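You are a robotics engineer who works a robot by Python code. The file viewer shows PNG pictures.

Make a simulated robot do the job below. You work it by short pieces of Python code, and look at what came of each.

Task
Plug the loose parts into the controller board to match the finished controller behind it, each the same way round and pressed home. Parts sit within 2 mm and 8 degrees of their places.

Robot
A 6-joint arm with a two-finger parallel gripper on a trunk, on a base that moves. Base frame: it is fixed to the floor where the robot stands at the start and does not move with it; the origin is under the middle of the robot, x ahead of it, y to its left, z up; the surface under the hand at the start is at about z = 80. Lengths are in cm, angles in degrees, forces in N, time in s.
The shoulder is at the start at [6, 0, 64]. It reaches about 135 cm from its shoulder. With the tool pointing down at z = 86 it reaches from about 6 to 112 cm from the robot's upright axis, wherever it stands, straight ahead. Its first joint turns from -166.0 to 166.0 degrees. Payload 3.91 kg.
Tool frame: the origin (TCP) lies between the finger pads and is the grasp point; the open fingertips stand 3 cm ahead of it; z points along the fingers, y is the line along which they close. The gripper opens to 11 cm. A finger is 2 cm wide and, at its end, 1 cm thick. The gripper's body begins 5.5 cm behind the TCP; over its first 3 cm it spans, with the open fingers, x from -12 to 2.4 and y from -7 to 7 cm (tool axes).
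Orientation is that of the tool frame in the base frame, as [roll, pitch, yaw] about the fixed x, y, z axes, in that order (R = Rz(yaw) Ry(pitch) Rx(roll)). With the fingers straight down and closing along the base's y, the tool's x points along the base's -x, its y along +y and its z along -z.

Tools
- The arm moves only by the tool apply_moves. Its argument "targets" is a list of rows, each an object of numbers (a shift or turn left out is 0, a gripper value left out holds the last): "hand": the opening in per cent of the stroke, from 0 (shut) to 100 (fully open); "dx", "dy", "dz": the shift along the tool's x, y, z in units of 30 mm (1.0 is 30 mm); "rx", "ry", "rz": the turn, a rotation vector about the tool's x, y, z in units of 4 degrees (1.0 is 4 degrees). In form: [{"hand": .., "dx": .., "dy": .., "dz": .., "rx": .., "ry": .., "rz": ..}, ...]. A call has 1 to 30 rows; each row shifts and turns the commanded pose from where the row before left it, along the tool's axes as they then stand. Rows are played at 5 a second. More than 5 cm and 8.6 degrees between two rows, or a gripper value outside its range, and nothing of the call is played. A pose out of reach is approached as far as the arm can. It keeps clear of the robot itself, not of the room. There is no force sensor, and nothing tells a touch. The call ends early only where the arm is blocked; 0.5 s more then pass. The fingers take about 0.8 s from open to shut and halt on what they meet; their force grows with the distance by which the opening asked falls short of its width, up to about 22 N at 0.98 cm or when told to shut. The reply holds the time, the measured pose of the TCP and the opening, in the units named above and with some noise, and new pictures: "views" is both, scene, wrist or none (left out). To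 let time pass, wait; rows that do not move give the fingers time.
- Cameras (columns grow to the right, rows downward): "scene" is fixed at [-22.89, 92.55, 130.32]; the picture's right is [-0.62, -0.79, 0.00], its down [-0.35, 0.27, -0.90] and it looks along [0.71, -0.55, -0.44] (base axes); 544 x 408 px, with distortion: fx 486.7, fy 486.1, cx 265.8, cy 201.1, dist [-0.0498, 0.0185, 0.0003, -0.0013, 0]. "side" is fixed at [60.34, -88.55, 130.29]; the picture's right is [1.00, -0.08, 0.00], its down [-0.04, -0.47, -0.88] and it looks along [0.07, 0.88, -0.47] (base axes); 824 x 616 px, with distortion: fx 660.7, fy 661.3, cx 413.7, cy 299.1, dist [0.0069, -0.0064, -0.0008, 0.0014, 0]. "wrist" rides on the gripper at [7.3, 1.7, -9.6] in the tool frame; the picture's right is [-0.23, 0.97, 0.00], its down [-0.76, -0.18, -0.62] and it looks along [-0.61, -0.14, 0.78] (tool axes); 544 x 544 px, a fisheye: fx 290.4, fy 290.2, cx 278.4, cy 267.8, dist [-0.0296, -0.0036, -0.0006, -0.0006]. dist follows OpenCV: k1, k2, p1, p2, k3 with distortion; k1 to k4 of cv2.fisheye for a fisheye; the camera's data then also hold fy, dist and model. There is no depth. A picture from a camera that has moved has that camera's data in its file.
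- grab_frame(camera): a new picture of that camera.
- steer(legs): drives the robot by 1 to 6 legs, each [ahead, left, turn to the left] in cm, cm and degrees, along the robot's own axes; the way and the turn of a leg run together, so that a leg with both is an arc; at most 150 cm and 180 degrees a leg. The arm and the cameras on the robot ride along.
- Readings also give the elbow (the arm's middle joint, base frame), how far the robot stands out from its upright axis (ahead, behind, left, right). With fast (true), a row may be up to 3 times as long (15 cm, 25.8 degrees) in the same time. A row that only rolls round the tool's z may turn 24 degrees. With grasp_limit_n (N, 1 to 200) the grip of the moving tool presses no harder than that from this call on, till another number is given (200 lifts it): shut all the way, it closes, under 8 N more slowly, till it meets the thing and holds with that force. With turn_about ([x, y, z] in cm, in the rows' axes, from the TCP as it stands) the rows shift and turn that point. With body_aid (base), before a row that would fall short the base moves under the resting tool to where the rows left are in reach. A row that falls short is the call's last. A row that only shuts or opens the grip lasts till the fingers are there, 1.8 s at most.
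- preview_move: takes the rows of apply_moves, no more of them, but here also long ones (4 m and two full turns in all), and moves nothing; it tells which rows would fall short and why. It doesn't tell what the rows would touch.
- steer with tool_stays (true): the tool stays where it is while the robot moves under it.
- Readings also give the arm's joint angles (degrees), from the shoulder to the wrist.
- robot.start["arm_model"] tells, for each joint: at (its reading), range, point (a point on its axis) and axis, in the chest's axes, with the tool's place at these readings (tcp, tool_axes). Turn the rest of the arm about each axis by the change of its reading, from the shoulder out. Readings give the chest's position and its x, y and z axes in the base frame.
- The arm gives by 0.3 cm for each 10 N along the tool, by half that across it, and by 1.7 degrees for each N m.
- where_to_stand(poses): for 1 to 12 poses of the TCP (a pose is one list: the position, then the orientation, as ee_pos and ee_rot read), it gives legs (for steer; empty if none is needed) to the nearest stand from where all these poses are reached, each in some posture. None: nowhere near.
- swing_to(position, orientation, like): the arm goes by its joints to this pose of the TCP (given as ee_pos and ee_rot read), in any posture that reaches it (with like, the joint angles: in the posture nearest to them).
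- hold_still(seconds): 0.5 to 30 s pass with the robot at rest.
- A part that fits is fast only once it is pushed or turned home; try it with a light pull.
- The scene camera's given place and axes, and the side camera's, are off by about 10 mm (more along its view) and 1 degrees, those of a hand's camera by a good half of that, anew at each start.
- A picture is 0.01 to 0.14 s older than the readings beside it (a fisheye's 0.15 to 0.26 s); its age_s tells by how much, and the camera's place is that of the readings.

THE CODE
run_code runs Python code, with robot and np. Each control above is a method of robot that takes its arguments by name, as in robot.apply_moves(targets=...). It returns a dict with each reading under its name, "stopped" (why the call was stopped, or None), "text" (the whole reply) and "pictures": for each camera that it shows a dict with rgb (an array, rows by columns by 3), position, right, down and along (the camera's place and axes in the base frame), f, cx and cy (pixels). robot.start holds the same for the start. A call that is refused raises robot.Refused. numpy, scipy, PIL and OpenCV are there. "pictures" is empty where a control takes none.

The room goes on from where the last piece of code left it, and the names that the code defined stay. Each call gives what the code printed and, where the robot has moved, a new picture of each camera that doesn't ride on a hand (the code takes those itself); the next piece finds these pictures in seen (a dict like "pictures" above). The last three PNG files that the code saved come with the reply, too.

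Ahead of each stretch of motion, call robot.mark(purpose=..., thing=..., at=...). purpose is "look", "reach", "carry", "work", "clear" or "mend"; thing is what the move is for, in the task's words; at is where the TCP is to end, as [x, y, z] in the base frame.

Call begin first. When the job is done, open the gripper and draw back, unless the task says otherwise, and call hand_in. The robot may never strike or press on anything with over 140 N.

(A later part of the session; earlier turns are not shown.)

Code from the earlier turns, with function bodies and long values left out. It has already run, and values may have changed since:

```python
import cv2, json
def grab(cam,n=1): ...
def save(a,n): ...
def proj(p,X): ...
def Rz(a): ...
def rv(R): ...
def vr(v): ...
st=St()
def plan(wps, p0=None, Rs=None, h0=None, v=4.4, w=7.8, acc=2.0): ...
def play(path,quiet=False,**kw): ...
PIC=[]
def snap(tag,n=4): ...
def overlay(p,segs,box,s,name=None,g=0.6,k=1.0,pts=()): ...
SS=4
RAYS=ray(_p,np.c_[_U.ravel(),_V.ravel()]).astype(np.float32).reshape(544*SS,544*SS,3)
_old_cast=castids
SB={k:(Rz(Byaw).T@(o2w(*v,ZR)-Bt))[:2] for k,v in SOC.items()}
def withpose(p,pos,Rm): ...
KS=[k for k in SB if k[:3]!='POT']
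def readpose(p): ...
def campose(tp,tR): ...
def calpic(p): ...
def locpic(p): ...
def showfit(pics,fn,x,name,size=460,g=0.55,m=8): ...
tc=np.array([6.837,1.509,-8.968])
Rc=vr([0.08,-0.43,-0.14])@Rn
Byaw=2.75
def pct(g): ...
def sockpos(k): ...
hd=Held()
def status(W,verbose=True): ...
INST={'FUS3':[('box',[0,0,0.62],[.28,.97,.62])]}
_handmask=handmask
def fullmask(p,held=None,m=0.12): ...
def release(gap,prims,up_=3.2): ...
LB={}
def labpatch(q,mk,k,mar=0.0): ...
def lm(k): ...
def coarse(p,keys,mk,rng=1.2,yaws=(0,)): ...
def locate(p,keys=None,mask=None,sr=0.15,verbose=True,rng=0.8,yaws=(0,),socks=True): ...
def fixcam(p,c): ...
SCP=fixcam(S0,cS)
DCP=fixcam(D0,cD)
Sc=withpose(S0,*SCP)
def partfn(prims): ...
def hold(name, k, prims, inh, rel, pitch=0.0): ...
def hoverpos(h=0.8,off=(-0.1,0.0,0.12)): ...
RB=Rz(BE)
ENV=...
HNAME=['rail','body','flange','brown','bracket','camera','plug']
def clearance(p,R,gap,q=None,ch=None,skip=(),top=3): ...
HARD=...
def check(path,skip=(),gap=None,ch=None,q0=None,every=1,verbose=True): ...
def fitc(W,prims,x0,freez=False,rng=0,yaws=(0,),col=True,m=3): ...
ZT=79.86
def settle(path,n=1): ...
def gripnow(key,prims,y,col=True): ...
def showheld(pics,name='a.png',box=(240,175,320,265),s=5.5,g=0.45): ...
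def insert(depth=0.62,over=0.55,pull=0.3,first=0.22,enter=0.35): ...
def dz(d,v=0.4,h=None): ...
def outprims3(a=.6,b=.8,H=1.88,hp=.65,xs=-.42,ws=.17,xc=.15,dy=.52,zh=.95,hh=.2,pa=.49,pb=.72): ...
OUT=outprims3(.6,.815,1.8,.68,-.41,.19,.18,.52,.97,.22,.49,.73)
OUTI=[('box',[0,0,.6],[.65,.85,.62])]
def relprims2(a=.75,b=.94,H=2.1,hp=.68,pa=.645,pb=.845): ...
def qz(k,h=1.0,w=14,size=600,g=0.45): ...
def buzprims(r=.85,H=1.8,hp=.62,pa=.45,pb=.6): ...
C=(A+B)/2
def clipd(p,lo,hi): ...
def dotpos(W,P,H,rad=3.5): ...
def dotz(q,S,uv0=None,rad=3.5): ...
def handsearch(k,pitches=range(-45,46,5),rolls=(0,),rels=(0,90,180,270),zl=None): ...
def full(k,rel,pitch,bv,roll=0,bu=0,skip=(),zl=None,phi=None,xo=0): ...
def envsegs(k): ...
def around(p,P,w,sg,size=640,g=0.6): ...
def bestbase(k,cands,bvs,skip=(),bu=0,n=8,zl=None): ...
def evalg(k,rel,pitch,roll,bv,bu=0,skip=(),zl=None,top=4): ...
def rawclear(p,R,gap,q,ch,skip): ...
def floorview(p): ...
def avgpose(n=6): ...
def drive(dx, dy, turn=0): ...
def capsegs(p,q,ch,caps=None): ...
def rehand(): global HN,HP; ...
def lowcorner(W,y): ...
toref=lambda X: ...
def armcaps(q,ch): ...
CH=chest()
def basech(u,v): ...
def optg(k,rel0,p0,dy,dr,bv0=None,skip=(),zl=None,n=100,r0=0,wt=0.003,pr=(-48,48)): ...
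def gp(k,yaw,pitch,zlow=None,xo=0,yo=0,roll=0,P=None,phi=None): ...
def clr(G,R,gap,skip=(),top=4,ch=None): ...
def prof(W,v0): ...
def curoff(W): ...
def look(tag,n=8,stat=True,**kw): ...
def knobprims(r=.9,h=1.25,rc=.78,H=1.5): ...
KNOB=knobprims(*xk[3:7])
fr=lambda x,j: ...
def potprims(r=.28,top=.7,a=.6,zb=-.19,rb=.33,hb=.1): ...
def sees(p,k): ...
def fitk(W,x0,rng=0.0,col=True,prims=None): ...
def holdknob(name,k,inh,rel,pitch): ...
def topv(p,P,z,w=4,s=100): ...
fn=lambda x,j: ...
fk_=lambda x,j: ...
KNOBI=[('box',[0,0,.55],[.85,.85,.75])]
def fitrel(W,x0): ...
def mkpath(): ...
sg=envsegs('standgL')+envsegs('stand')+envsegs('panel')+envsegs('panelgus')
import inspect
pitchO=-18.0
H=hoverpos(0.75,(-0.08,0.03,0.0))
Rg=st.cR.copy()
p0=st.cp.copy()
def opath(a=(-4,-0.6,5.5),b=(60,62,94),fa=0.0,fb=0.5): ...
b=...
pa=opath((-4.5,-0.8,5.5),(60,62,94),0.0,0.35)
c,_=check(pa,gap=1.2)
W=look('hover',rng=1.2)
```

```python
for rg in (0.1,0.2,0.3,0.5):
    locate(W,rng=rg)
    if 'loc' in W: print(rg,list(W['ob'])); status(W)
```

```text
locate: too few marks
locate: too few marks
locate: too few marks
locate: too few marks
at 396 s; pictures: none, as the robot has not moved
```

```python
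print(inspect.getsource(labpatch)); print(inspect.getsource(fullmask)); print(list(LB), KS)
W.pop('loc',None); q=locpic(W) if False else withpose(W,*campose(*readpose(W)))
mk=fullmask(W,hd.body)
im=np.clip(W['flt'],0,255).astype(np.uint8).copy(); im[mk]=(im[mk]*0.5+np.array([0,0,110])).astype(np.uint8); im=cv2.resize(im,None,fx=2,fy=2,interpolation=cv2.INTER_CUBIC)
for k in LB:
    uv=proj(q,lm(k))[0]*2+.5; cv2.circle(im,tuple(np.round(uv).astype(int)),3,(255,0,255),-1)
for k in SB:
    uv=proj(q,sockpos(k))[0]*2+.5; cv2.circle(im,tuple(np.round(uv).astype(int)),3,(0,255,255),-1)
save(im[:800,100:900],'a.png')
print(coarse(q,['OUT3','POT2'],mk,1.2))
```

```text
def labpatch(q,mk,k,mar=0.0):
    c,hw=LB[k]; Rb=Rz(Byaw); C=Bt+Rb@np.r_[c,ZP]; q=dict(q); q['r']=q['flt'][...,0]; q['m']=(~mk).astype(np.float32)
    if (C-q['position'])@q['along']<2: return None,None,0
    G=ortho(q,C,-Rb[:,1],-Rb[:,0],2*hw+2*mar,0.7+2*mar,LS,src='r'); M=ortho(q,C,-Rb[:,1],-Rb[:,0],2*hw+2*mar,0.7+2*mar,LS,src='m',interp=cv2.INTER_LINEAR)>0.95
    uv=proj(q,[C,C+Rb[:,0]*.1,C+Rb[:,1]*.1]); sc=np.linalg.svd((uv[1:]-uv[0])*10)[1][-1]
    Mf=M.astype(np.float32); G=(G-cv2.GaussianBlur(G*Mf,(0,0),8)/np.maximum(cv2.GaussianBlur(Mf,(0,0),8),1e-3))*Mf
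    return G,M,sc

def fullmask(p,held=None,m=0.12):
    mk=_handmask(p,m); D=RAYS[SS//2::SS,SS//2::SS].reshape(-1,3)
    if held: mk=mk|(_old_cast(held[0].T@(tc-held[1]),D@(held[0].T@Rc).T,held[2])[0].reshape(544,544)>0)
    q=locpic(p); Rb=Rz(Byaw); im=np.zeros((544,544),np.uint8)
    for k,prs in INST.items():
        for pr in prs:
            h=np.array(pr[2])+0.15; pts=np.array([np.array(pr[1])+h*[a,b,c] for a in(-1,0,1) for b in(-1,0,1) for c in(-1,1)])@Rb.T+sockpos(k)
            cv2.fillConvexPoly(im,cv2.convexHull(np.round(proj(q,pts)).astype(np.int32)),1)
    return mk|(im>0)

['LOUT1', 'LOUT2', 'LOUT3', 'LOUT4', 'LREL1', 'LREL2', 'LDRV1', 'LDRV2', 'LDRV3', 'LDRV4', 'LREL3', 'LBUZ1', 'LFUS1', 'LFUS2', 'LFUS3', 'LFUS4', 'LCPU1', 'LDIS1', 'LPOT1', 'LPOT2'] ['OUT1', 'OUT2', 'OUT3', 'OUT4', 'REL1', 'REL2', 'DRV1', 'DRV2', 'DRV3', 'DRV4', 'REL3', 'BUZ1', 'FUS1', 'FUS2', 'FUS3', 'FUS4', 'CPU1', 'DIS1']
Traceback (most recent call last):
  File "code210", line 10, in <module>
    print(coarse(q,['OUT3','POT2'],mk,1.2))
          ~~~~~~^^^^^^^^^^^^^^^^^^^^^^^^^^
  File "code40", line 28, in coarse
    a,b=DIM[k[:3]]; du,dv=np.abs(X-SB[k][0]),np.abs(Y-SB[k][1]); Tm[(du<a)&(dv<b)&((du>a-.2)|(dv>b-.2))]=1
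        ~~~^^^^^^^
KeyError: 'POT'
at 396 s; pictures: a.png
```

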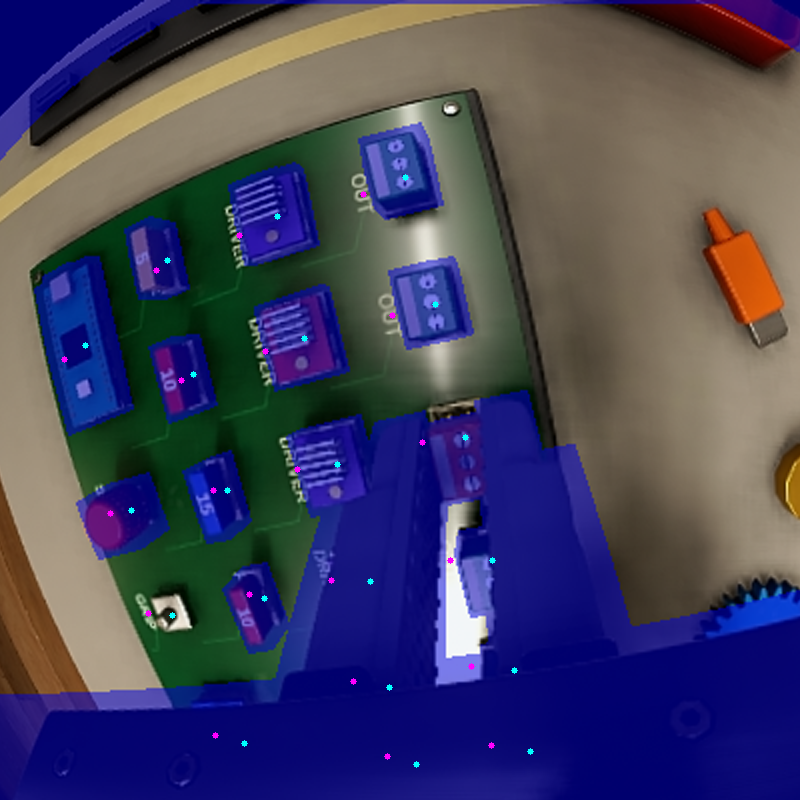

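```python
INFL=[0.15]
def fullmask(p,held=None,m=0.12):
    mk=_handmask(p,m); D=RAYS[SS//2::SS,SS//2::SS].reshape(-1,3)
    if held: mk=mk|(_old_cast(held[0].T@(tc-held[1]),D@(held[0].T@Rc).T,held[2])[0].reshape(544,544)>0)
    q=locpic(p); Rb=Rz(Byaw); im=np.zeros((544,544),np.uint8)
    for k,prs in INST.items():
        for pr in prs:
            h=np.array(pr[2])+INFL[0]; pts=np.array([np.array(pr[1])+h*[a,b,c] for a in(-1,0,1) for b in(-1,0,1) for c in(-1,1)])@Rb.T+sockpos(k)
            cv2.fillConvexPoly(im,cv2.convexHull(np.round(proj(q,pts)).astype(np.int32)),1)
    return mk|(im>0)
print(INST['DRV1'],INST['OUT1'])
for inf in (0.05,0.0,-0.05,-0.1):
  INFL[0]=inf
  for rg in (0.3,1.2):
    locate(W,rng=rg)
    if 'loc' in W: print(inf,rg,{k:round(v[1],2) for k,v in W['ob'].items()}); status(W)
```

```text
[('box', [0, 0, 0.25], [0.84, 1.06, 0.22]), ('box', [0, 0.3, 0.8], [0.56, 0.56, 0.36])] [('box', [0, 0, 0.6], [0.65, 0.85, 0.62])]
locate hover socks 0 labels 3 coarse [-0.1   -0.005] rms 0.02 tool-read [ 0.104 -0.006 -0.01 ] [ 0.004 -0.017  0.153]
0.05 0.3 {'LOUT1': 0.91, 'LOUT2': 0.93, 'LPOT2': 0.78}
   plug-socket (board axes) [ 0.13  -0.118  0.785] rot [ 0.14  -0.181  0.263] actual-cmd [ 0.046 -0.091  0.033]
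locate hover socks 0 labels 3 coarse [-0.1   -0.005] rms 0.02 tool-read [ 0.104 -0.006 -0.01 ] [ 0.004 -0.017  0.153]
0.05 1.2 {'LOUT1': 0.91, 'LOUT2': 0.93, 'LPOT2': 0.78}
   plug-socket (board axes) [ 0.13  -0.118  0.785] rot [ 0.14  -0.181  0.263] actual-cmd [ 0.046 -0.091  0.033]
locate hover socks 0 labels 4 coarse [-0.1   -0.005] rms 0.066 tool-read [ 0.104 -0.003 -0.007] [-0.015 -0.029  0.142]
0.0 0.3 {'LOUT1': 0.91, 'LOUT2': 0.91, 'LDRV1': 0.88, 'LPOT2': 0.78}
   plug-socket (board axes) [ 0.131 -0.116  0.788] rot [ 0.121 -0.194  0.252] actual-cmd [ 0.046 -0.088  0.037]
locate hover socks 0 labels 4 coarse [-0.1   -0.005] rms 0.066 tool-read [ 0.104 -0.003 -0.007] [-0.015 -0.029  0.142]
0.0 1.2 {'LOUT1': 0.91, 'LOUT2': 0.91, 'LDRV1': 0.88, 'LPOT2': 0.78}
   plug-socket (board axes) [ 0.131 -0.116  0.788] rot [ 0.121 -0.194  0.252] actual-cmd [ 0.046 -0.088  0.037]
locate hover socks 0 labels 6 coarse [-0.1   -0.005] rms 0.052 tool-read [ 0.105  0.004 -0.024] [-0.032  0.019  0.166]
-0.05 0.3 {'LOUT1': 0.9, 'LOUT2': 0.87, 'LDRV1': 0.87, 'LDRV2': 0.9, 'LDRV3': 0.9, 'LPOT2': 0.78}
   plug-socket (board axes) [ 0.128 -0.11   0.771] rot [ 0.104 -0.146  0.275] actual-cmd [ 0.047 -0.081  0.02 ]
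locate hover socks 0 labels 6 coarse [-0.1   -0.005] rms 0.052 tool-read [ 0.105  0.004 -0.024] [-0.032  0.019  0.166]
-0.05 1.2 {'LOUT1': 0.9, 'LOUT2': 0.87, 'LDRV1': 0.87, 'LDRV2': 0.9, 'LDRV3': 0.9, 'LPOT2': 0.78}
   plug-socket (board axes) [ 0.128 -0.11   0.771] rot [ 0.104 -0.146  0.275] actual-cmd [ 0.047 -0.081  0.02 ]
locate hover socks 0 labels 6 coarse [-0.1   -0.005] rms 0.056 tool-read [ 0.103  0.004 -0.025] [-0.038  0.015  0.169]
-0.1 0.3 {'LOUT1': 0.89, 'LOUT2': 0.85, 'LDRV1': 0.87, 'LDRV2': 0.89, 'LDRV3': 0.88, 'LPOT2': 0.78}
   plug-socket (board axes) [ 0.127 -0.11   0.77 ] rot [ 0.098 -0.15   0.279] actual-cmd [ 0.045 -0.08   0.019]
locate hover socks 0 labels 6 coarse [-0.1   -0.005] rms 0.056 tool-read [ 0.103  0.004 -0.025] [-0.038  0.015  0.169]
-0.1 1.2 {'LOUT1': 0.89, 'LOUT2': 0.85, 'LDRV1': 0.87, 'LDRV2': 0.89, 'LDRV3': 0.88, 'LPOT2': 0.78}
   plug-socket (board axes) [ 0.127 -0.11   0.77 ] rot [ 0.098 -0.15   0.279] actual-cmd [ 0.045 -0.08   0.019]
at 396 s; pictures: none, as the robot has not moved
```

```python
INFL[0]=-0.05; locate(W,rng=0.5); e,er,tp,tR=status(W); rp,rR=readpose(W); hd.lastoff=(tp-rp,tR@rR.T)
xh=np.r_[tp+tR@hd.plug,Byaw]
for col in (True,False):
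    z,rms,_=fitc(W,OUT,xh,col=col); print(col,'held',tR.T@(z[:3]-tp),z[3]-Byaw,round(rms,1))
    z2,rms,_=fitc(W,OUT,xh,True,col=col); print('   free',tR.T@(z2[:3]-tp),z2[3]-Byaw,round(rms,1))
for k in ('OUT1','OUT2'):
    z_,rms,_=fitc(W,OUT,np.r_[sockpos(k)+[0,0,-.62],Byaw],col=False); print(k,Rz(Byaw).T@(z_[:3]-sockpos(k)),z_[3]-Byaw,rms)
save(np.hstack([showfit([locpic(W)],partfn(OUT),xh,None,size=450,m=10,g=.8),showfit([locpic(W)],partfn(OUT),z,None,size=450,m=10,g=.8),showfit([locpic(W)],partfn(OUT),z_,None,size=450,m=10,g=.8)]),'a.png')
```

```text
locate hover socks 0 labels 6 coarse [-0.1   -0.005] rms 0.052 tool-read [ 0.105  0.004 -0.024] [-0.032  0.019  0.166]
   plug-socket (board axes) [ 0.128 -0.11   0.771] rot [ 0.104 -0.146  0.275] actual-cmd [ 0.047 -0.081  0.02 ]
True held [-0.584 -0.04   4.108] 0.37723435270911576 16.1
   free [-0.531 -0.028  4.023] 0.3941083878711793 16.1
False held [-0.591 -0.041  4.106] 0.5147058813190761 32.0
   free [-0.481 -0.023  3.927] -0.2015077038680282 32.4
OUT1 [-0.014  0.027 -0.62 ] 0.7784978723949392 38.10322304602413
OUT2 [-0.013  0.012 -0.62 ] -0.35702127858848254 39.62253365796215
at 396 s; pictures: a.png
```

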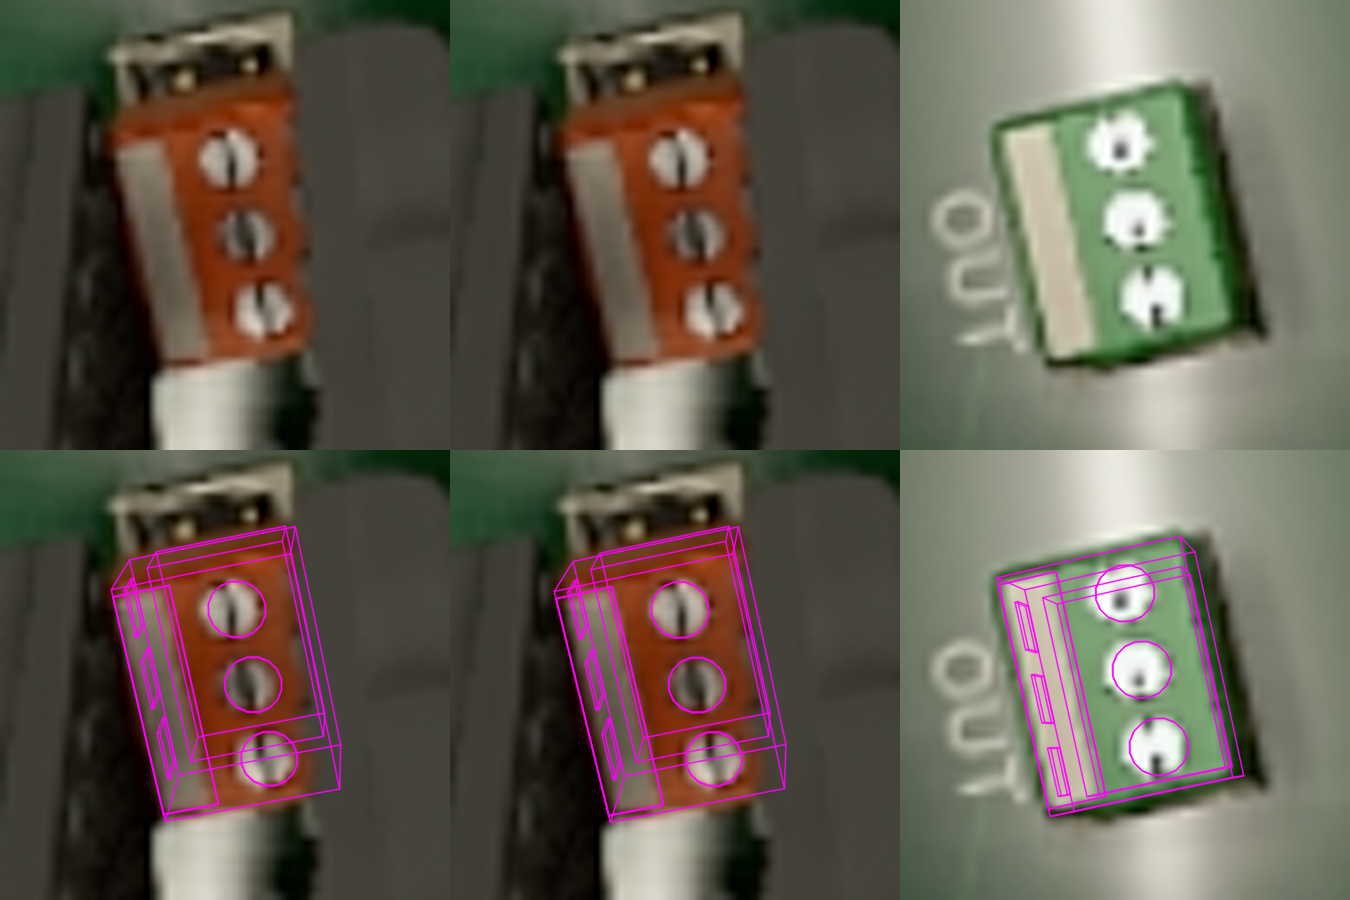

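```python
hold('orange terminal block','OUT3',OUT,[-0.587,-0.02,4.105],90,pitchO)
ok=insert(pull=0.28,over=0.55); print(ok)
showheld([p for p in PIC[-4:]],'a.png')
```

```text
plug-socket (board axes) [ 0.011 -0.034  0.167] rot [ 0.094 -0.171  0.268] actual-cmd [ 0.051 -0.121 -0.034]
   plug-socket (board axes) [ 0.002  0.025 -0.401] rot [ 0.119 -0.226  0.19 ] actual-cmd [ 0.044 -0.091 -0.086]
   plug-socket (board axes) [-0.    -0.001 -0.528] rot [-0.11  -0.237 -0.097] actual-cmd [ 0.039 -0.101  0.611]
   plug-socket (board axes) [-0.003 -0.004 -0.521] rot [-0.206  0.04  -0.083] actual-cmd [ 0.056 -0.097 -0.306]
pressed to -0.528 force 21 N; after pull -0.521 pull 9 N
True
at 400 s; pictures: scene, side, a.png
```

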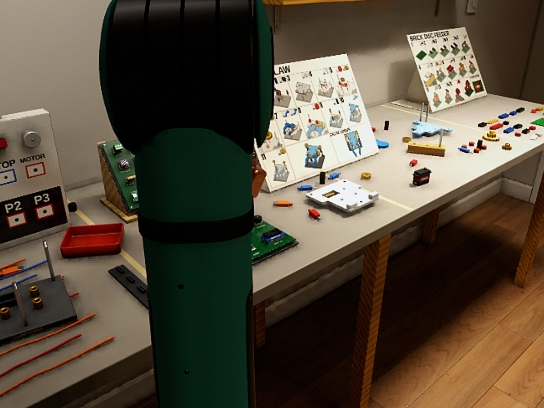

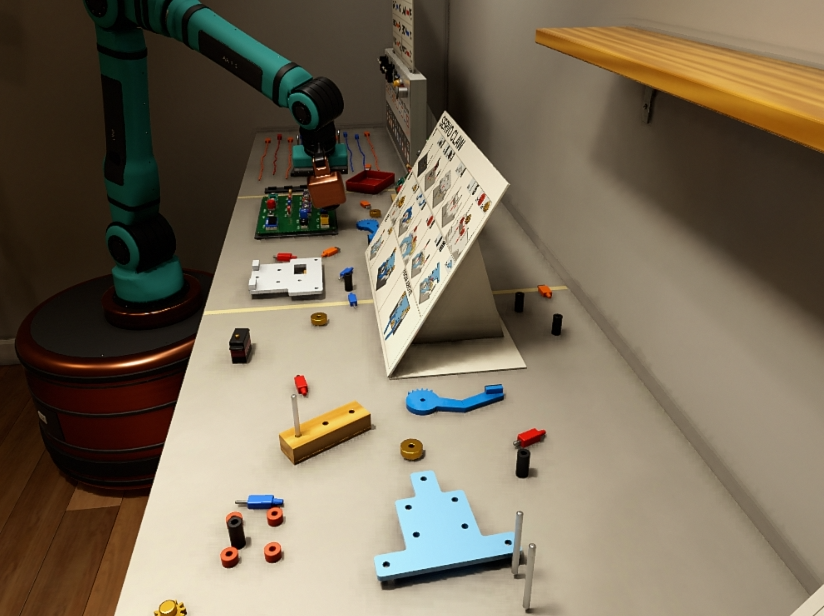

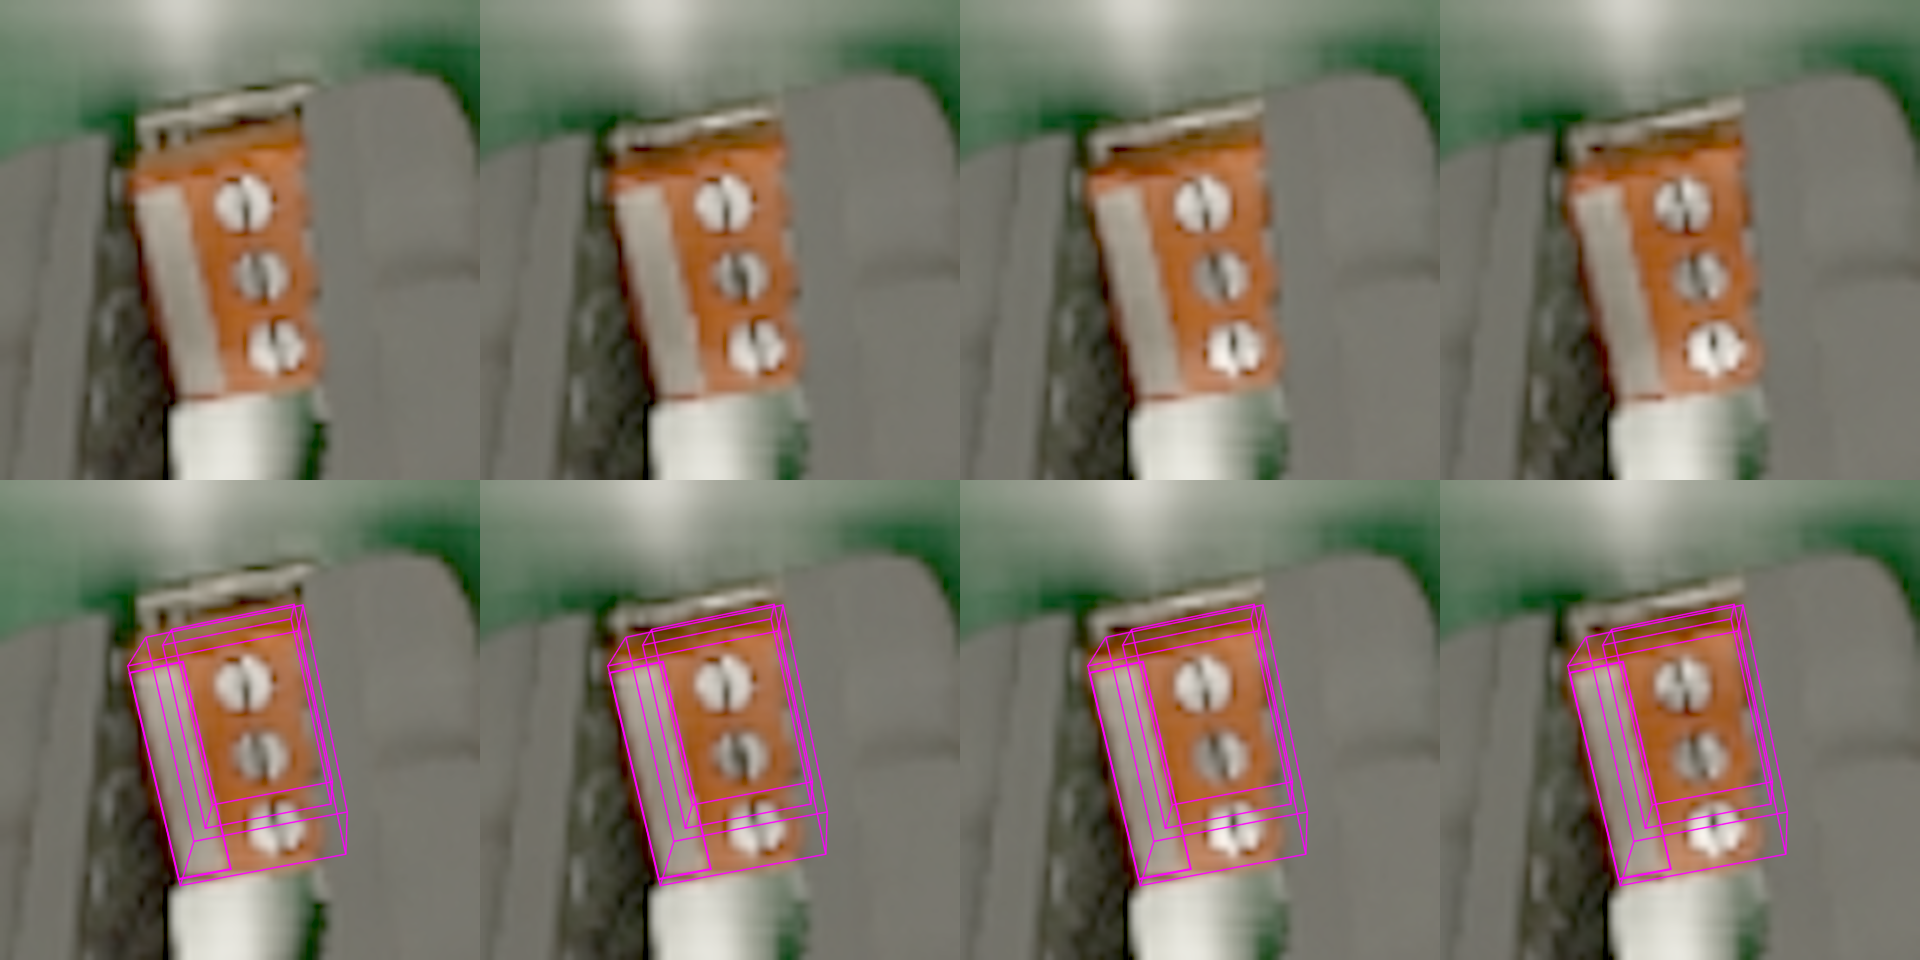

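```python
HARD['blackknob']=(np.array([81.05,68.0]),0,0.3,(0,0),2.8)
print(RB, np.r_[HARD['blackknob'][0],0]@RB if RB.shape==(3,3) else HARD['blackknob'][0]@RB)
print(KNOB, KNOBI)
try: print(ENV)
except Exception as e: print(e)
print(HNAME)
```

```text
[[ 0.999 -0.051  0.   ]
 [ 0.051  0.999  0.   ]
 [ 0.     0.     1.   ]] [84.387 63.812  0.   ]
[('cyl', [0, 0, np.float64(0.5499244614941537)], np.float64(0.9332701573749219), np.float64(0.5499244614941537)), ('cyl', [0, 0, np.float64(1.2722618616725523)], np.float64(0.8235224074084364), np.float64(0.1724129386842449))] [('box', [0, 0, 0.55], [0.85, 0.85, 0.75])]
{'wall': ([(97.2, 0), (120, 0), (120, 200), (97.2, 200)], -200, 200), 'table': ([(34.6, 75.5), (95.3, 75.5), (95.3, 79.75), (34.6, 79.75)], -130, 130), 'sign': ([(61.8, 79.75), (62.5, 79.75), (77.4, 106.0), (76.8, 106.4)], -17.9, 24.9), 'signfoot': ([(62, 79), (81.4, 79), (81.4, 80.1), (62, 80.1)], -17.9, 24.9), 'gusR': ([(62, 79.8), (80.4, 79.8), (74, 101)], -9.5, -8.8), 'gusL': ([(62, 79.8), (80.4, 79.8), (74, 101)], 15.3, 16.0), 'shelf': ([(84.2, 119.4), (97.3, 119.4), (97.3, 121.8), (84.2, 121.8)], -110, 1.0), 'bracket': ([(96.3, 110.3), (97.3, 110.3), (97.3, 119.6), (96.3, 119.6)], -10, -8), 'bracket2': ([(87, 118.8), (97.3, 118.8), (97.3, 119.6), (87, 119.6)], -10, -8), 'standbase': ([(71.2, 79), (84.6, 79), (84.6, 80.7), (71.2, 80.7)], 31.0, 57.7), 'stand': ([(70.8, 80), (72.5, 80), (83.0, 92.6), (82.7, 93.9), (81.5, 94.8), (70.9, 82.5)], 32.6, 56.15), 'panel': ([(76.6, 79), (80.6, 79), (80.6, 104.7), (76.6, 104.7)], 66.9, 130), 'panelknobs': ([(74.0, 98.5), (77, 98.5), (77, 103), (74.0, 103)], 69.5, 130), 'panelgus': ([(80.5, 80), (92, 80), (80.5, 100.5)], 70.8, 71.5), 'panelfoot': ([(80, 79), (91.7, 79), (91.7, 80.1), (80, 80.1)], 68.9, 130), 'tall': ([(76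, 79), (82, 79), (82, 140), (76, 140)], 84, 130), 'board': ([(40.6, 79), (57, 79), (57, 83.7), (40.6, 83.7)], 35.8, 59.0), 'sign2': ([(72, 79.75), (92, 79.75), (87, 104)], -125, -72), 'sidewall': ([(-100, 0), (120, 0), (120, 250), (-100, 250)], 127, 150), 'refparts': ([(71.5, 83), (80.8, 94), (78.9, 95.05), (70.3, 85.2)], 33.7, 54.6), 'standgR': ([(70.8, 80), (83.8, 80), (83.8, 94.6), (81.5, 94.8), (70.9, 82.5)], 32.6, 34.5), 'standgL': ([(70.8, 80), (83.8, 80), (83.8, 94.6), (81.5, 94.8), (70.9, 82.5)], 54.2, 56.15)}
['rail', 'body', 'flange', 'brown', 'bracket', 'camera', 'plug']
at 400 s; pictures: none, as the robot has not moved
```

```python
res=[]
for yaw in list(range(-175,151,10)):
  for pitch in (-35,-25,-15,-5,5,15,25):
    for yo in (-4,-2,0,2,4):
        gap=min(2*abs(yo)+2.8,10.8)
        G,R=gp('blackknob',yaw,pitch,yo=yo)
        c0=clearance(G,R,gap,None,None,('blackknob',),2)
        if c0[0][0]<0.3: continue
        c,q,e=clr(G,R,gap,('blackknob',))
        if e<0.1: res.append((c[0][0],yaw,pitch,yo,c[:3],q))
for a in (0,2,4):
    rr=sorted([r for r in res if abs(r[3])==a],key=lambda r:-r[0])[:6]
    for r in rr: print(r)
    print()
```

```text
(0.4, -75, -15, 0, [(0.4, 'brown', 'standgL'), (0.7, 'body', 'stand'), (1.0, 'camera', 'panelgus')], array([12., 25.,  0., 83., 13., 79., 59.]))
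(-2.8, -175, 5, 0, [(-2.8, 'fore', 'panel'), (0.4, 'fore', 'panelknobs'), (1.4, 'rail', 'panelgus')], array([  8.,  25.,   0.,  83.,  -1.,  77., 167.]))
(-3.1, -165, 5, 0, [(-3.1, 'fore', 'panel'), (0.2, 'fore', 'panelknobs'), (0.9, 'rail', 'panelgus')], array([  8.,  24.,   0.,  83.,  -2.,  77., 157.]))

(1.1, -75, -15, 2, [(1.1, 'body', 'stand'), (1.1, 'body', 'standgL'), (1.1, 'fore', 'panel')], array([11., 27.,  0., 80., 13., 80., 60.]))
(0.5, -65, -15, 2, [(0.5, 'fore', 'panel'), (0.6, 'camera', 'panelgus'), (0.8, 'body', 'standgL')], array([11., 28.,  0., 79., 12., 83., 51.]))
(-0.5, 35, 5, -2, [(-0.5, 'fore', 'panel'), (0.8, 'brown', 'wall'), (0.9, 'body', 'standgL')], array([ 10.,  23.,   0.,  86.,   4.,  68., -47.]))
(-1.6, -75, -5, 2, [(-1.6, 'fore', 'panel'), (0.3, 'camera', 'panelgus'), (1.5, 'fore', 'panelknobs')], array([ 9., 25.,  0., 82.,  5., 75., 64.]))

(1.3, -85, -15, 4, [(1.3, 'fore', 'panel'), (1.6, 'finger', 'wall'), (1.7, 'body', 'stand')], array([11., 28.,  0., 78., 15., 78., 69.]))
(0.7, -75, -25, 4, [(0.7, 'body', 'standgL'), (1.0, 'finger', 'wall'), (1.5, 'body', 'stand')], array([13., 31.,  0., 75., 22., 87., 58.]))
(0.5, -95, -15, 4, [(0.5, 'brown', 'standgL'), (1.7, 'brown', 'stand'), (1.8, 'finger', 'wall')], array([12., 27.,  0., 80., 15., 76., 78.]))
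(0.5, -75, -15, 4, [(0.5, 'fore', 'panel'), (1.3, 'finger', 'wall'), (1.6, 'body', 'standgL')], array([11., 29.,  0., 77., 14., 81., 61.]))
(-1.0, -95, -5, 4, [(-1.0, 'fore', 'panel'), (0.5, 'brown', 'standgL'), (0.8, 'brown', 'stand')], array([ 9., 27.,  0., 80.,  5., 74., 84.]))
(-1.4, -85, -5, 4, [(-1.4, 'fore', 'panel'), (1.6, 'finger', 'wall'), (1.7, 'fore', 'panelknobs')], array([ 9., 27.,  0., 80.,  5., 75., 74.]))
at 400 s; pictures: none, as the robot has not moved
```

```python
from scipy.optimize import minimize
def kscore(v,yo,ch=None,roll=None,ret=False):
    yaw,pitch,xo=v[:3]; rl=v[3] if roll is None else roll
    gap=min(2*abs(yo)+2.9,10.8); G,R=gp('blackknob',yaw,pitch,yo=yo,xo=np.clip(xo,-.4,.2),roll=rl)
    c,q,e=clr(G,R,gap,('blackknob',),top=6,ch=ch)
    if ret: return c,q,G
    d=np.array([k[0] for k in c]); return np.log(np.exp(-d*4).sum())/4+e
for yo in (1.5,2,2.5,3,3.5,4):
    best=max([(-kscore([a,b,xo],yo,roll=0),a,b,xo) for a in range(-88,-70,2) for b in (-14,-16,-18,-20,-22) for xo in (-.3,0)])
    print(yo,best,kscore(best[1:],yo,roll=0,ret=True))
```

```text
1.5 (np.float64(0.8054405491383018), -76, -16, -0.3) ([(1.1, 'body', 'stand'), (1.1, 'body', 'standgL'), (1.2, 'camera', 'panelgus'), (1.3, 'fore', 'panel'), (2.8, 'finger', 'panelfoot'), (3.0, 'body', 'refparts')], array([12., 27.,  0., 81., 14., 80., 60.]), array([82.633, 67.852, 83.319]))
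2 (np.float64(0.9989082998046721), -78, -16, -0.3) ([(1.3, 'body', 'stand'), (1.3, 'body', 'standgL'), (1.3, 'fore', 'panel'), (1.7, 'camera', 'panelgus'), (2.9, 'finger', 'panelfoot'), (3.3, 'body', 'refparts')], array([12., 27.,  0., 80., 15., 80., 62.]), array([83.116, 67.9  , 83.319]))
2.5 (np.float64(1.1271482260917314), -80, -16, -0.3) ([(1.3, 'fore', 'panel'), (1.5, 'body', 'stand'), (1.5, 'body', 'standgL'), (2.3, 'camera', 'panelgus'), (3.0, 'finger', 'panelfoot'), (3.5, 'body', 'refparts')], array([12., 27.,  0., 80., 15., 79., 64.]), array([83.604, 67.915, 83.319]))
3 (np.float64(1.171754063327292), -82, -16, -0.3) ([(1.3, 'fore', 'panel'), (1.6, 'body', 'stand'), (1.6, 'body', 'standgL'), (2.9, 'camera', 'panelgus'), (3.2, 'finger', 'panelfoot'), (3.4, 'finger', 'wall')], array([12., 27.,  0., 79., 15., 79., 66.]), array([84.094, 67.896, 83.319]))
3.5 (np.float64(1.26474710049387), -86, -16, 0) ([(1.5, 'body', 'stand'), (1.5, 'body', 'standgL'), (1.7, 'fore', 'panel'), (2.6, 'finger', 'wall'), (3.5, 'brown', 'standbase'), (3.7, 'body', 'refparts')], array([12., 28.,  0., 79., 16., 78., 70.]), array([84.599, 67.419, 83.319]))
4 (np.float64(1.2928528618131403), -88, -16, -0.3) ([(1.5, 'fore', 'panel'), (1.7, 'brown', 'standgL'), (1.7, 'finger', 'wall'), (1.8, 'body', 'stand'), (3.5, 'brown', 'standbase'), (3.8, 'finger', 'panelfoot')], array([12., 28.,  0., 79., 16., 78., 72.]), array([85.066, 67.613, 83.319]))
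at 400 s; pictures: none, as the robot has not moved
```

```python
print(CH)
import copy
def shifted(dx,dy):
    ch=copy.deepcopy(CH)
    if isinstance(ch,tuple): 
        return tuple((c+np.array([dx,dy,0]) if np.shape(c)==(3,) else c) for c in ch)
for dx,dy in [(0,-15),(0,-30),(0,-45),(-10,0)]:
  ch=shifted(dx,dy)
  for yo in (2,3,4):
    best=max([(-kscore([a,b,-.3],yo,ch,roll=0),a,b,-.3) for a in range(-90,-72,3) for b in (-8,-10,-12,-14,-16)])
    print(dx,dy,yo,np.round(best,2),kscore(best[1:],yo,ch,roll=0,ret=True)[0][:4])
```

```text
(array([ 1.77, 80.16, 64.05]), array([[ 1.   ,  0.01 ,  0.003],
       [-0.01 ,  1.   , -0.002],
       [-0.004,  0.002,  1.   ]]))
0 -15 2 [  1.13 -78.   -14.    -0.3 ] [(1.3, 'brown', 'standgL'), (1.4, 'camera', 'panelgus'), (1.7, 'body', 'stand'), (2.5, 'finger', 'panel')]
0 -15 3 [  1.71 -78.   -12.    -0.3 ] [(1.9, 'fore', 'panel'), (2.0, 'camera', 'panelgus'), (2.3, 'body', 'stand'), (2.3, 'brown', 'standgL')]
0 -15 4 [  1.58 -87.   -12.    -0.3 ] [(1.7, 'finger', 'wall'), (1.9, 'brown', 'standgL'), (2.2, 'finger', 'panel'), (2.7, 'body', 'stand')]
0 -30 2 [  1.14 -78.   -14.    -0.3 ] [(1.3, 'brown', 'standgL'), (1.4, 'camera', 'panelgus'), (1.7, 'body', 'stand'), (2.5, 'finger', 'panel')]
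0 -30 3 [  1.85 -78.   -12.    -0.3 ] [(2.0, 'camera', 'panelgus'), (2.3, 'body', 'stand'), (2.3, 'brown', 'standgL'), (2.5, 'finger', 'panel')]
0 -30 4 [  1.58 -87.   -12.    -0.3 ] [(1.7, 'finger', 'wall'), (1.9, 'brown', 'standgL'), (2.2, 'finger', 'panel'), (2.7, 'body', 'stand')]
0 -45 2 [  1.14 -78.   -14.    -0.3 ] [(1.3, 'brown', 'standgL'), (1.4, 'camera', 'panelgus'), (1.7, 'body', 'stand'), (2.5, 'finger', 'panel')]
0 -45 3 [  1.85 -78.   -12.    -0.3 ] [(2.0, 'camera', 'panelgus'), (2.3, 'body', 'stand'), (2.3, 'brown', 'standgL'), (2.5, 'finger', 'panel')]
0 -45 4 [  1.59 -81.    -8.    -0.3 ] [(1.6, 'finger', 'wall'), (2.4, 'finger', 'panel'), (2.8, 'brown', 'standgL'), (2.9, 'camera', 'panelgus')]
-10 0 2 [  0.96 -78.   -16.    -0.3 ] [(1.2, 'fore', 'panel'), (1.3, 'body', 'stand'), (1.3, 'body', 'standgL'), (1.7, 'camera', 'panelgus')]
-10 0 3 [  1.1 -84.  -16.   -0.3] [(1.3, 'brown', 'standgL'), (1.3, 'fore', 'panel'), (1.7, 'body', 'stand'), (3.1, 'camera', 'panelgus')]
-10 0 4 [  1.21 -90.   -16.    -0.3 ] [(1.4, 'brown', 'standgL'), (1.5, 'fore', 'panel'), (1.7, 'finger', 'wall'), (1.9, 'body', 'stand')]
at 400 s; pictures: none, as the robot has not moved
```

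```python
S=grab('side',6); q=np.array(st.last['joint angles'],float); caps=armcaps(q,CH); print(caps)
Sc=calpic(S); 
def capsegs(p,a,b,r):
    out=[]; ax=(b-a)/np.linalg.norm(b-a); 
    v=(a+b)/2-p['position']; n=np.cross(ax,v); n/=np.linalg.norm(n)
    return [(a+n*r,b+n*r),(a-n*r,b-n*r),(a,b)]
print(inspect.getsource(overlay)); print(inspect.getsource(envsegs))
```

```text
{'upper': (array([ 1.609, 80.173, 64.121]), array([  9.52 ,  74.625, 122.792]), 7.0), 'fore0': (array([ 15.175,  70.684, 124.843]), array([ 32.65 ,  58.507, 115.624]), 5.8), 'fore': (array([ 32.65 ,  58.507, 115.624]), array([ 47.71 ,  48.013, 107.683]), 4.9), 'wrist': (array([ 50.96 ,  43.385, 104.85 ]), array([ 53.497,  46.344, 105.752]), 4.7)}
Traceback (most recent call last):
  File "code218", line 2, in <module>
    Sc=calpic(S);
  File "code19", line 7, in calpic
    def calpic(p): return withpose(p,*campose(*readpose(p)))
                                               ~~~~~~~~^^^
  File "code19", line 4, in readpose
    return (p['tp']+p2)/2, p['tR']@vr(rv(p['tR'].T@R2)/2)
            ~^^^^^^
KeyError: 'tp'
at 400 s; pictures: none, as the robot has not moved
```

```python
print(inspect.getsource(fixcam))
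try:
    Sc=fixcam(S,'side')
except Exception as e:
    print(e); Sc=fixcam('side')
sg=[]
for k in ('fore0','fore','wrist'): sg+=capsegs(Sc,*caps[k])
sg+=envsegs('panel')+envsegs('stand')
save(overlay(Sc,sg,(180,0,460,230),4.2,g=0.5),'a.png')
```

```text
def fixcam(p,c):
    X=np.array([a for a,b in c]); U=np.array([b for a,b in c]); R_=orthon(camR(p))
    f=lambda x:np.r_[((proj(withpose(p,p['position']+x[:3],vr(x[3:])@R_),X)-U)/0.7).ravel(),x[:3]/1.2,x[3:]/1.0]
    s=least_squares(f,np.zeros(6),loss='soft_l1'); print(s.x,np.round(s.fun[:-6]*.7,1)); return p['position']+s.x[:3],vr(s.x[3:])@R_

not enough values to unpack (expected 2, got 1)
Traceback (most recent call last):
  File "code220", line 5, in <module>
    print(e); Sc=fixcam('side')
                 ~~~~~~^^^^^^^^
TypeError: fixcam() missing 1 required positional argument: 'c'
at 400 s; pictures: none, as the robot has not moved
```

```python
for k,v in list(globals().items()):
    if isinstance(v,dict) and 'position' in v and 'rgb' in v and v['rgb'].shape[:2]!=(544,544): print(k,v['rgb'].shape,np.round(v['position'],2))
    if isinstance(v,tuple) and len(v)==2 and np.shape(v[0])==(3,) and np.shape(v[1])==(3,3): print('tuple',k,v[0])
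    if isinstance(v,dict) and ('side' in v): print('dict',k,type(v['side']))
```

```text
dict seen <class 'dict'>
S0 (408, 544, 3) [-22.89  92.55 130.32]
D0 (616, 824, 3) [ 60.34 -88.55 130.29]
D1 (616, 824, 3) [ 60.34 -88.55 130.29]
S1 (616, 824, 3) [ 59.99 -88.04 130.12]
S (616, 824, 3) [ 60.34 -88.55 130.29]
S2 (616, 824, 3) [ 59.99 -88.04 130.12]
D2 (616, 824, 3) [ 60.34 -88.55 130.29]
tuple SCP [-22.705  92.512 130.183]
tuple DCP [ 59.989 -88.039 130.119]
Sc (408, 544, 3) [-22.7   92.51 130.18]
Dc (616, 824, 3) [ 59.99 -88.04 130.12]
pic (616, 824, 3) [ 59.99 -88.04 130.12]
tuple cam [ 59.989 -88.039 130.119]
tuple ch [-8.23 80.16 64.05]
D3 (616, 824, 3) [ 59.99 -88.04 130.12]
S3 (616, 824, 3) [ 59.99 -88.04 130.12]
S4 (616, 824, 3) [ 59.99 -88.04 130.12]
D4 (616, 824, 3) [ 59.99 -88.04 130.12]
C2 (408, 544, 3) [-22.7   92.51 130.18]
S5 (616, 824, 3) [ 59.99 -88.04 130.12]
tuple CH [ 1.77 80.16 64.05]
S6 (616, 824, 3) [ 59.99 -88.04 130.12]
at 400 s; pictures: none, as the robot has not moved
```

```python
Sc=withpose(S,*DCP)
sg=[]
for k in ('fore0','fore','wrist'): sg+=capsegs(Sc,*caps[k])
sg+=envsegs('panel')+envsegs('stand')
a=overlay(Sc,sg,(180,0,460,230),4.2,g=0.5)
C=withpose(grab('scene',6),*SCP)
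b=overlay(C,envsegs('panel')+envsegs('stand')+envsegs('panelgus'),(0,70,170,300),4.2,g=0.55)
save(np.hstack([a,b]),'a.png')
```

```text
Traceback (most recent call last):
  File "code222", line 3, in <module>
    for k in ('fore0','fore','wrist'): sg+=capsegs(Sc,*caps[k])
                                           ~~~~~~~^^^^^^^^^^^^^
  File "code137", line 3, in capsegs
    for k,(a,b,r) in (caps or armcaps(q,ch)).items():
                     ^^^^^^^^^^^^^^^^^^^^^^^^^^^^^
AttributeError: 'float' object has no attribute 'items'
at 400 s; pictures: none, as the robot has not moved
```

```python
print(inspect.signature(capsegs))
sg=capsegs(Sc,q,CH)+envsegs('panel')+envsegs('stand')
a=overlay(Sc,sg,(180,0,460,230),4.2,g=0.5)
C=withpose(grab('scene',6),*SCP)
b=overlay(C,envsegs('panel')+envsegs('stand')+envsegs('panelgus'),(0,70,170,300),4.2,g=0.55)
save(np.hstack([a,b]),'a.png')
```

```text
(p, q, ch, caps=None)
at 400 s; pictures: a.png
```

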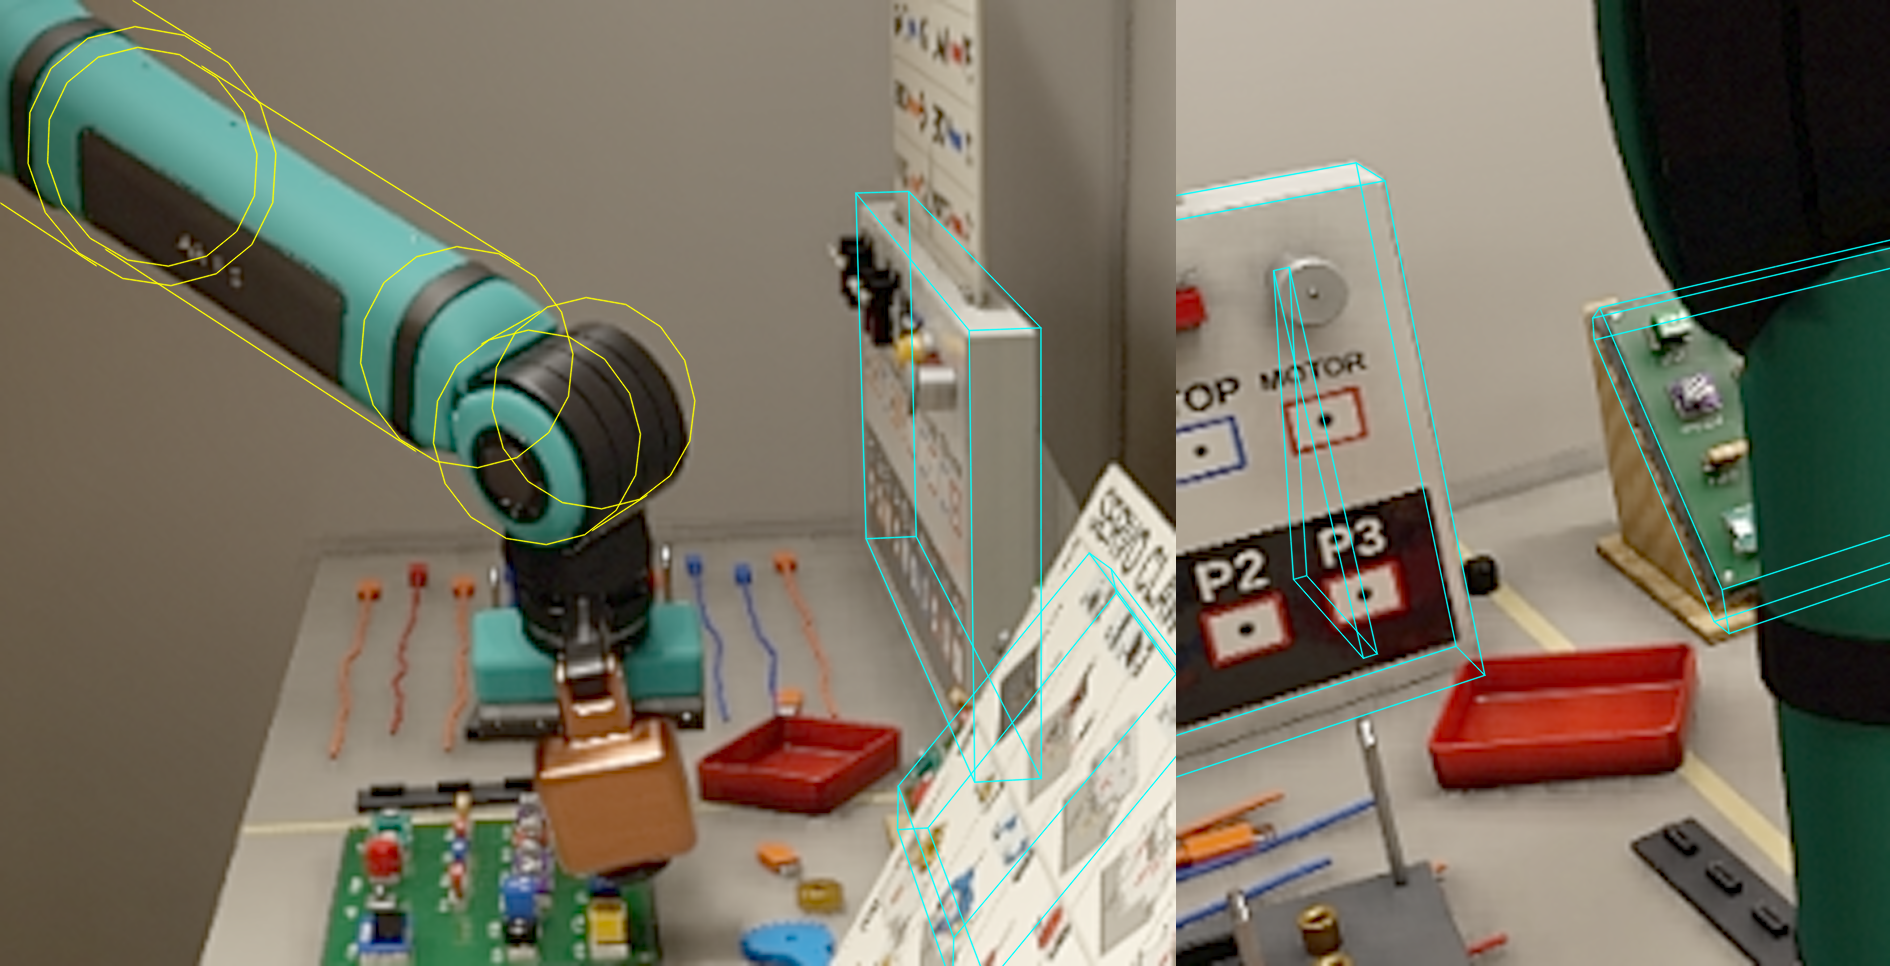

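```python
yawK,pitchK,yoK=-80.5,-15.5,3.0; gapK=8.9
GK,RK=gp('blackknob',yawK,pitchK,yo=yoK,xo=-.3); print(GK,clr(GK,RK,gapK,('blackknob',),top=6))
for dzz in (2,4,7,10,13,16,19):
    print(dzz,[ (d,clr(GK+[d[0],d[1],dzz],RK,gapK,('blackknob',),top=3)[0]) for d in [(0,0),(0,-1.5)]])
```

```text
[84.092 68.    83.318] ([(1.0, 'fore', 'panel'), (1.6, 'body', 'stand'), (1.6, 'body', 'standgL'), (2.7, 'camera', 'panelgus'), (3.0, 'finger', 'panelfoot'), (3.4, 'finger', 'wall')], array([11., 27.,  0., 79., 15., 79., 65.]), np.float64(0.01))
2 [((0, 0), [(1.6, 'body', 'standgL'), (1.8, 'body', 'stand'), (1.8, 'fore', 'panel')]), ((0, -1.5), [(0.2, 'body', 'standgL'), (0.3, 'body', 'stand'), (2.5, 'body', 'refparts')])]
4 [((0, 0), [(1.9, 'brown', 'standgL'), (2.3, 'body', 'stand'), (2.4, 'finger', 'panel')]), ((0, -1.5), [(0.7, 'body', 'standgL'), (0.8, 'body', 'stand'), (2.9, 'body', 'refparts')])]
7 [((0, 0), [(1.9, 'brown', 'standgL'), (2.4, 'finger', 'panel'), (2.7, 'brown', 'stand')]), ((0, -1.5), [(1.6, 'rail', 'standgL'), (1.7, 'rail', 'stand'), (3.4, 'finger', 'wall')])]
10 [((0, 0), [(2.0, 'brown', 'standgL'), (2.4, 'finger', 'panel'), (3.3, 'brown', 'stand')]), ((0, -1.5), [(2.3, 'brown', 'standgL'), (3.2, 'brown', 'stand'), (3.4, 'finger', 'wall')])]
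13 [((0, 0), [(2.4, 'finger', 'panel'), (3.4, 'finger', 'wall'), (4.0, 'brown', 'standgL')]), ((0, -1.5), [(3.4, 'finger', 'wall'), (3.8, 'finger', 'panel'), (4.2, 'brown', 'standgL')])]
16 [((0, 0), [(2.4, 'finger', 'panel'), (3.4, 'finger', 'wall'), (5.9, 'finger', 'panelgus')]), ((0, -1.5), [(3.4, 'finger', 'wall'), (3.8, 'finger', 'panel'), (5.4, 'finger', 'stand')])]
19 [((0, 0), [(2.4, 'finger', 'panel'), (3.4, 'finger', 'wall'), (6.1, 'finger', 'panelgus')]), ((0, -1.5), [(3.4, 'finger', 'wall'), (3.8, 'finger', 'panel'), (6.8, 'finger', 'stand')])]
at 400 s; pictures: none, as the robot has not moved
```

```python
yawK,pitchK,yoK=-81,-15.7,3.2; gapK=9.3
GK,RK=gp('blackknob',yawK,pitchK,yo=yoK,xo=-.3)
p0=st.cp.copy(); R0_=st.cR.copy()
def kin(hz=4.0):
    return plan([dict(p=p0+[0,0,3.0],v=2.2,r=0.3,h=pct(2.2)),dict(p=np.array([56,56,98.0]),R=R0_,h=pct(2.4)),dict(p=np.array([70,63,102.0]),R=RK,h=pct(3)),dict(p=np.array([79.5,65.5,102.5]),R=RK,h=pct(5),r=0.3),dict(p=GK+[0,-0.3,18.0],h=pct(gapK),r=0.3,v=3.0),dict(p=GK+[0,0,11],v=3.0),dict(p=GK+[0,0,hz],v=2.2)],h0=pct(2.2))
pa=kin(); hb=hd.body; hd.body=None
check(pa[3:],('blackknob',))
for i,(p,R,h) in enumerate(pa): print(i,np.round(p,1),round(h*.11,1),clr(p,R,h*.11,('blackknob',),top=2)[0])
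hd.body=hb
```

```text
rows 17 clear [(2.0, 13, 'brown', 'standgL'), (2.3, 16, 'body', 'stand'), (2.4, 11, 'finger', 'panel'), (3.0, 10, 'finger', 'wall')] q end [11. 27.  0. 76. 15. 83. 67.] q6 min 83.0 
0 [52.1 51.1 86.1] 2.2 [(2.7, 'brown', 'board'), (6.7, 'brown', 'table')]
1 [52.1 51.1 87.6] 2.2 [(4.3, 'brown', 'board'), (8.2, 'brown', 'table')]
2 [52.9 52.  90.5] 2.2 [(7.1, 'brown', 'board'), (11.0, 'brown', 'table')]
3 [54.3 53.9 94. ] 2.3 [(10.6, 'brown', 'board'), (12.4, 'finger', 'refparts')]
4 [56.2 55.7 97. ] 2.4 [(12.5, 'finger', 'refparts'), (13.5, 'finger', 'tray2')]
5 [59.1 57.6 98.9] 2.5 [(11.4, 'finger', 'refparts'), (13.6, 'finger', 'stand')]
6 [62.8 59.4 99.9] 2.7 [(9.4, 'finger', 'refparts'), (11.2, 'camera', 'panel')]
7 [ 66.4  61.2 101. ] 2.8 [(7.8, 'finger', 'refparts'), (8.4, 'rail', 'panel')]
8 [ 70.2  62.8 101.8] 3.0 [(5.7, 'finger', 'panel'), (6.7, 'finger', 'refparts')]
9 [ 74.1  64.1 102.2] 3.9 [(4.6, 'finger', 'panel'), (6.1, 'finger', 'stand')]
10 [ 78.2  65.2 102.4] 4.7 [(4.3, 'finger', 'panel'), (6.9, 'finger', 'stand')]
11 [ 81.2  66.3 102.1] 6.6 [(3.4, 'finger', 'panel'), (6.7, 'body', 'wall')]
12 [ 83.6  67.4 101.3] 8.9 [(2.7, 'finger', 'panel'), (3.9, 'finger', 'wall')]
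13 [84.3 67.8 99. ] 9.3 [(2.6, 'finger', 'panel'), (3.0, 'finger', 'wall')]
14 [84.3 67.9 96.2] 9.3 [(2.4, 'finger', 'panel'), (3.0, 'finger', 'wall')]
15 [84.3 68.  93.6] 9.3 [(2.2, 'brown', 'standgL'), (2.4, 'finger', 'panel')]
16 [84.3 68.  91.4] 9.3 [(2.0, 'brown', 'standgL'), (2.4, 'finger', 'panel')]
17 [84.3 68.  89.3] 9.3 [(2.0, 'brown', 'standgL'), (2.4, 'finger', 'panel')]
18 [84.3 68.  87.8] 9.3 [(2.0, 'brown', 'standgL'), (2.4, 'body', 'stand')]
19 [84.3 68.  87.3] 9.3 [(2.0, 'brown', 'standgL'), (2.3, 'body', 'stand')]
at 400 s; pictures: none, as the robot has not moved
```

```python
release(2.2,OUTI)
pa=plan([dict(p=p0+[0,0,3.0],v=2.2,r=0.3,h=pct(2.2)),dict(p=np.array([56,56,98.0]),R=R0_,h=pct(2.4)),dict(p=np.array([70,63,102.0]),R=RK,h=pct(3)),dict(p=np.array([79.5,65.5,102.5]),R=RK,h=pct(5),r=0.3),dict(p=GK+[0,-0.3,18.0],h=pct(gapK),r=0.3,v=3.0),dict(p=GK+[0,0,11],v=2.6)])
c,_=check(pa[3:],('blackknob',)); assert c>2
robot.mark(purpose='reach',thing='black knob',at=GK.tolist())
play(settle(pa)); Wk1=snap('knob hover',10)
k1,r_=fitk(Wk1,[81.05,68.0,ZT,0],0,col=False); print(k1,r_,curoff(Wk1))
q=calpic(Wk1); sg=sum([envsegs(k) for k in ('panel','panelgus','standgL','standbase','panelfoot')],[])
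save(np.hstack([overlay(q,sg,(0,0,544,544),1.65,g=0.55)[:897,:897],cv2.resize(showfit([q],partfn(KNOB),k1,None,size=450,m=14),(450,897))]),'a.png')
```

```text
rows 14 clear [(2.4, 12, 'finger', 'panel'), (2.6, 13, 'brown', 'standgL'), (3.0, 10, 'finger', 'wall'), (6.1, 6, 'finger', 'stand')] q end [11. 26.  0. 69. 15. 90. 68.] q6 min 86.0 
t 404.7 p [84.07 68.17 94.3 ] err [-0.221  0.175 -0.019] rot err [-0.182 -0.127  0.173] gap 9.32 q [11.3, 25.5, 0.0, 70.2, 14.6, 89.5, 68.1]
[80.906 68.092 79.86   0.   ] 24.187249407453095 (array([-0.234,  0.197, -0.019]), array([-0.091, -0.165,  0.21 ]))
at 405 s; pictures: scene, side, a.png
```

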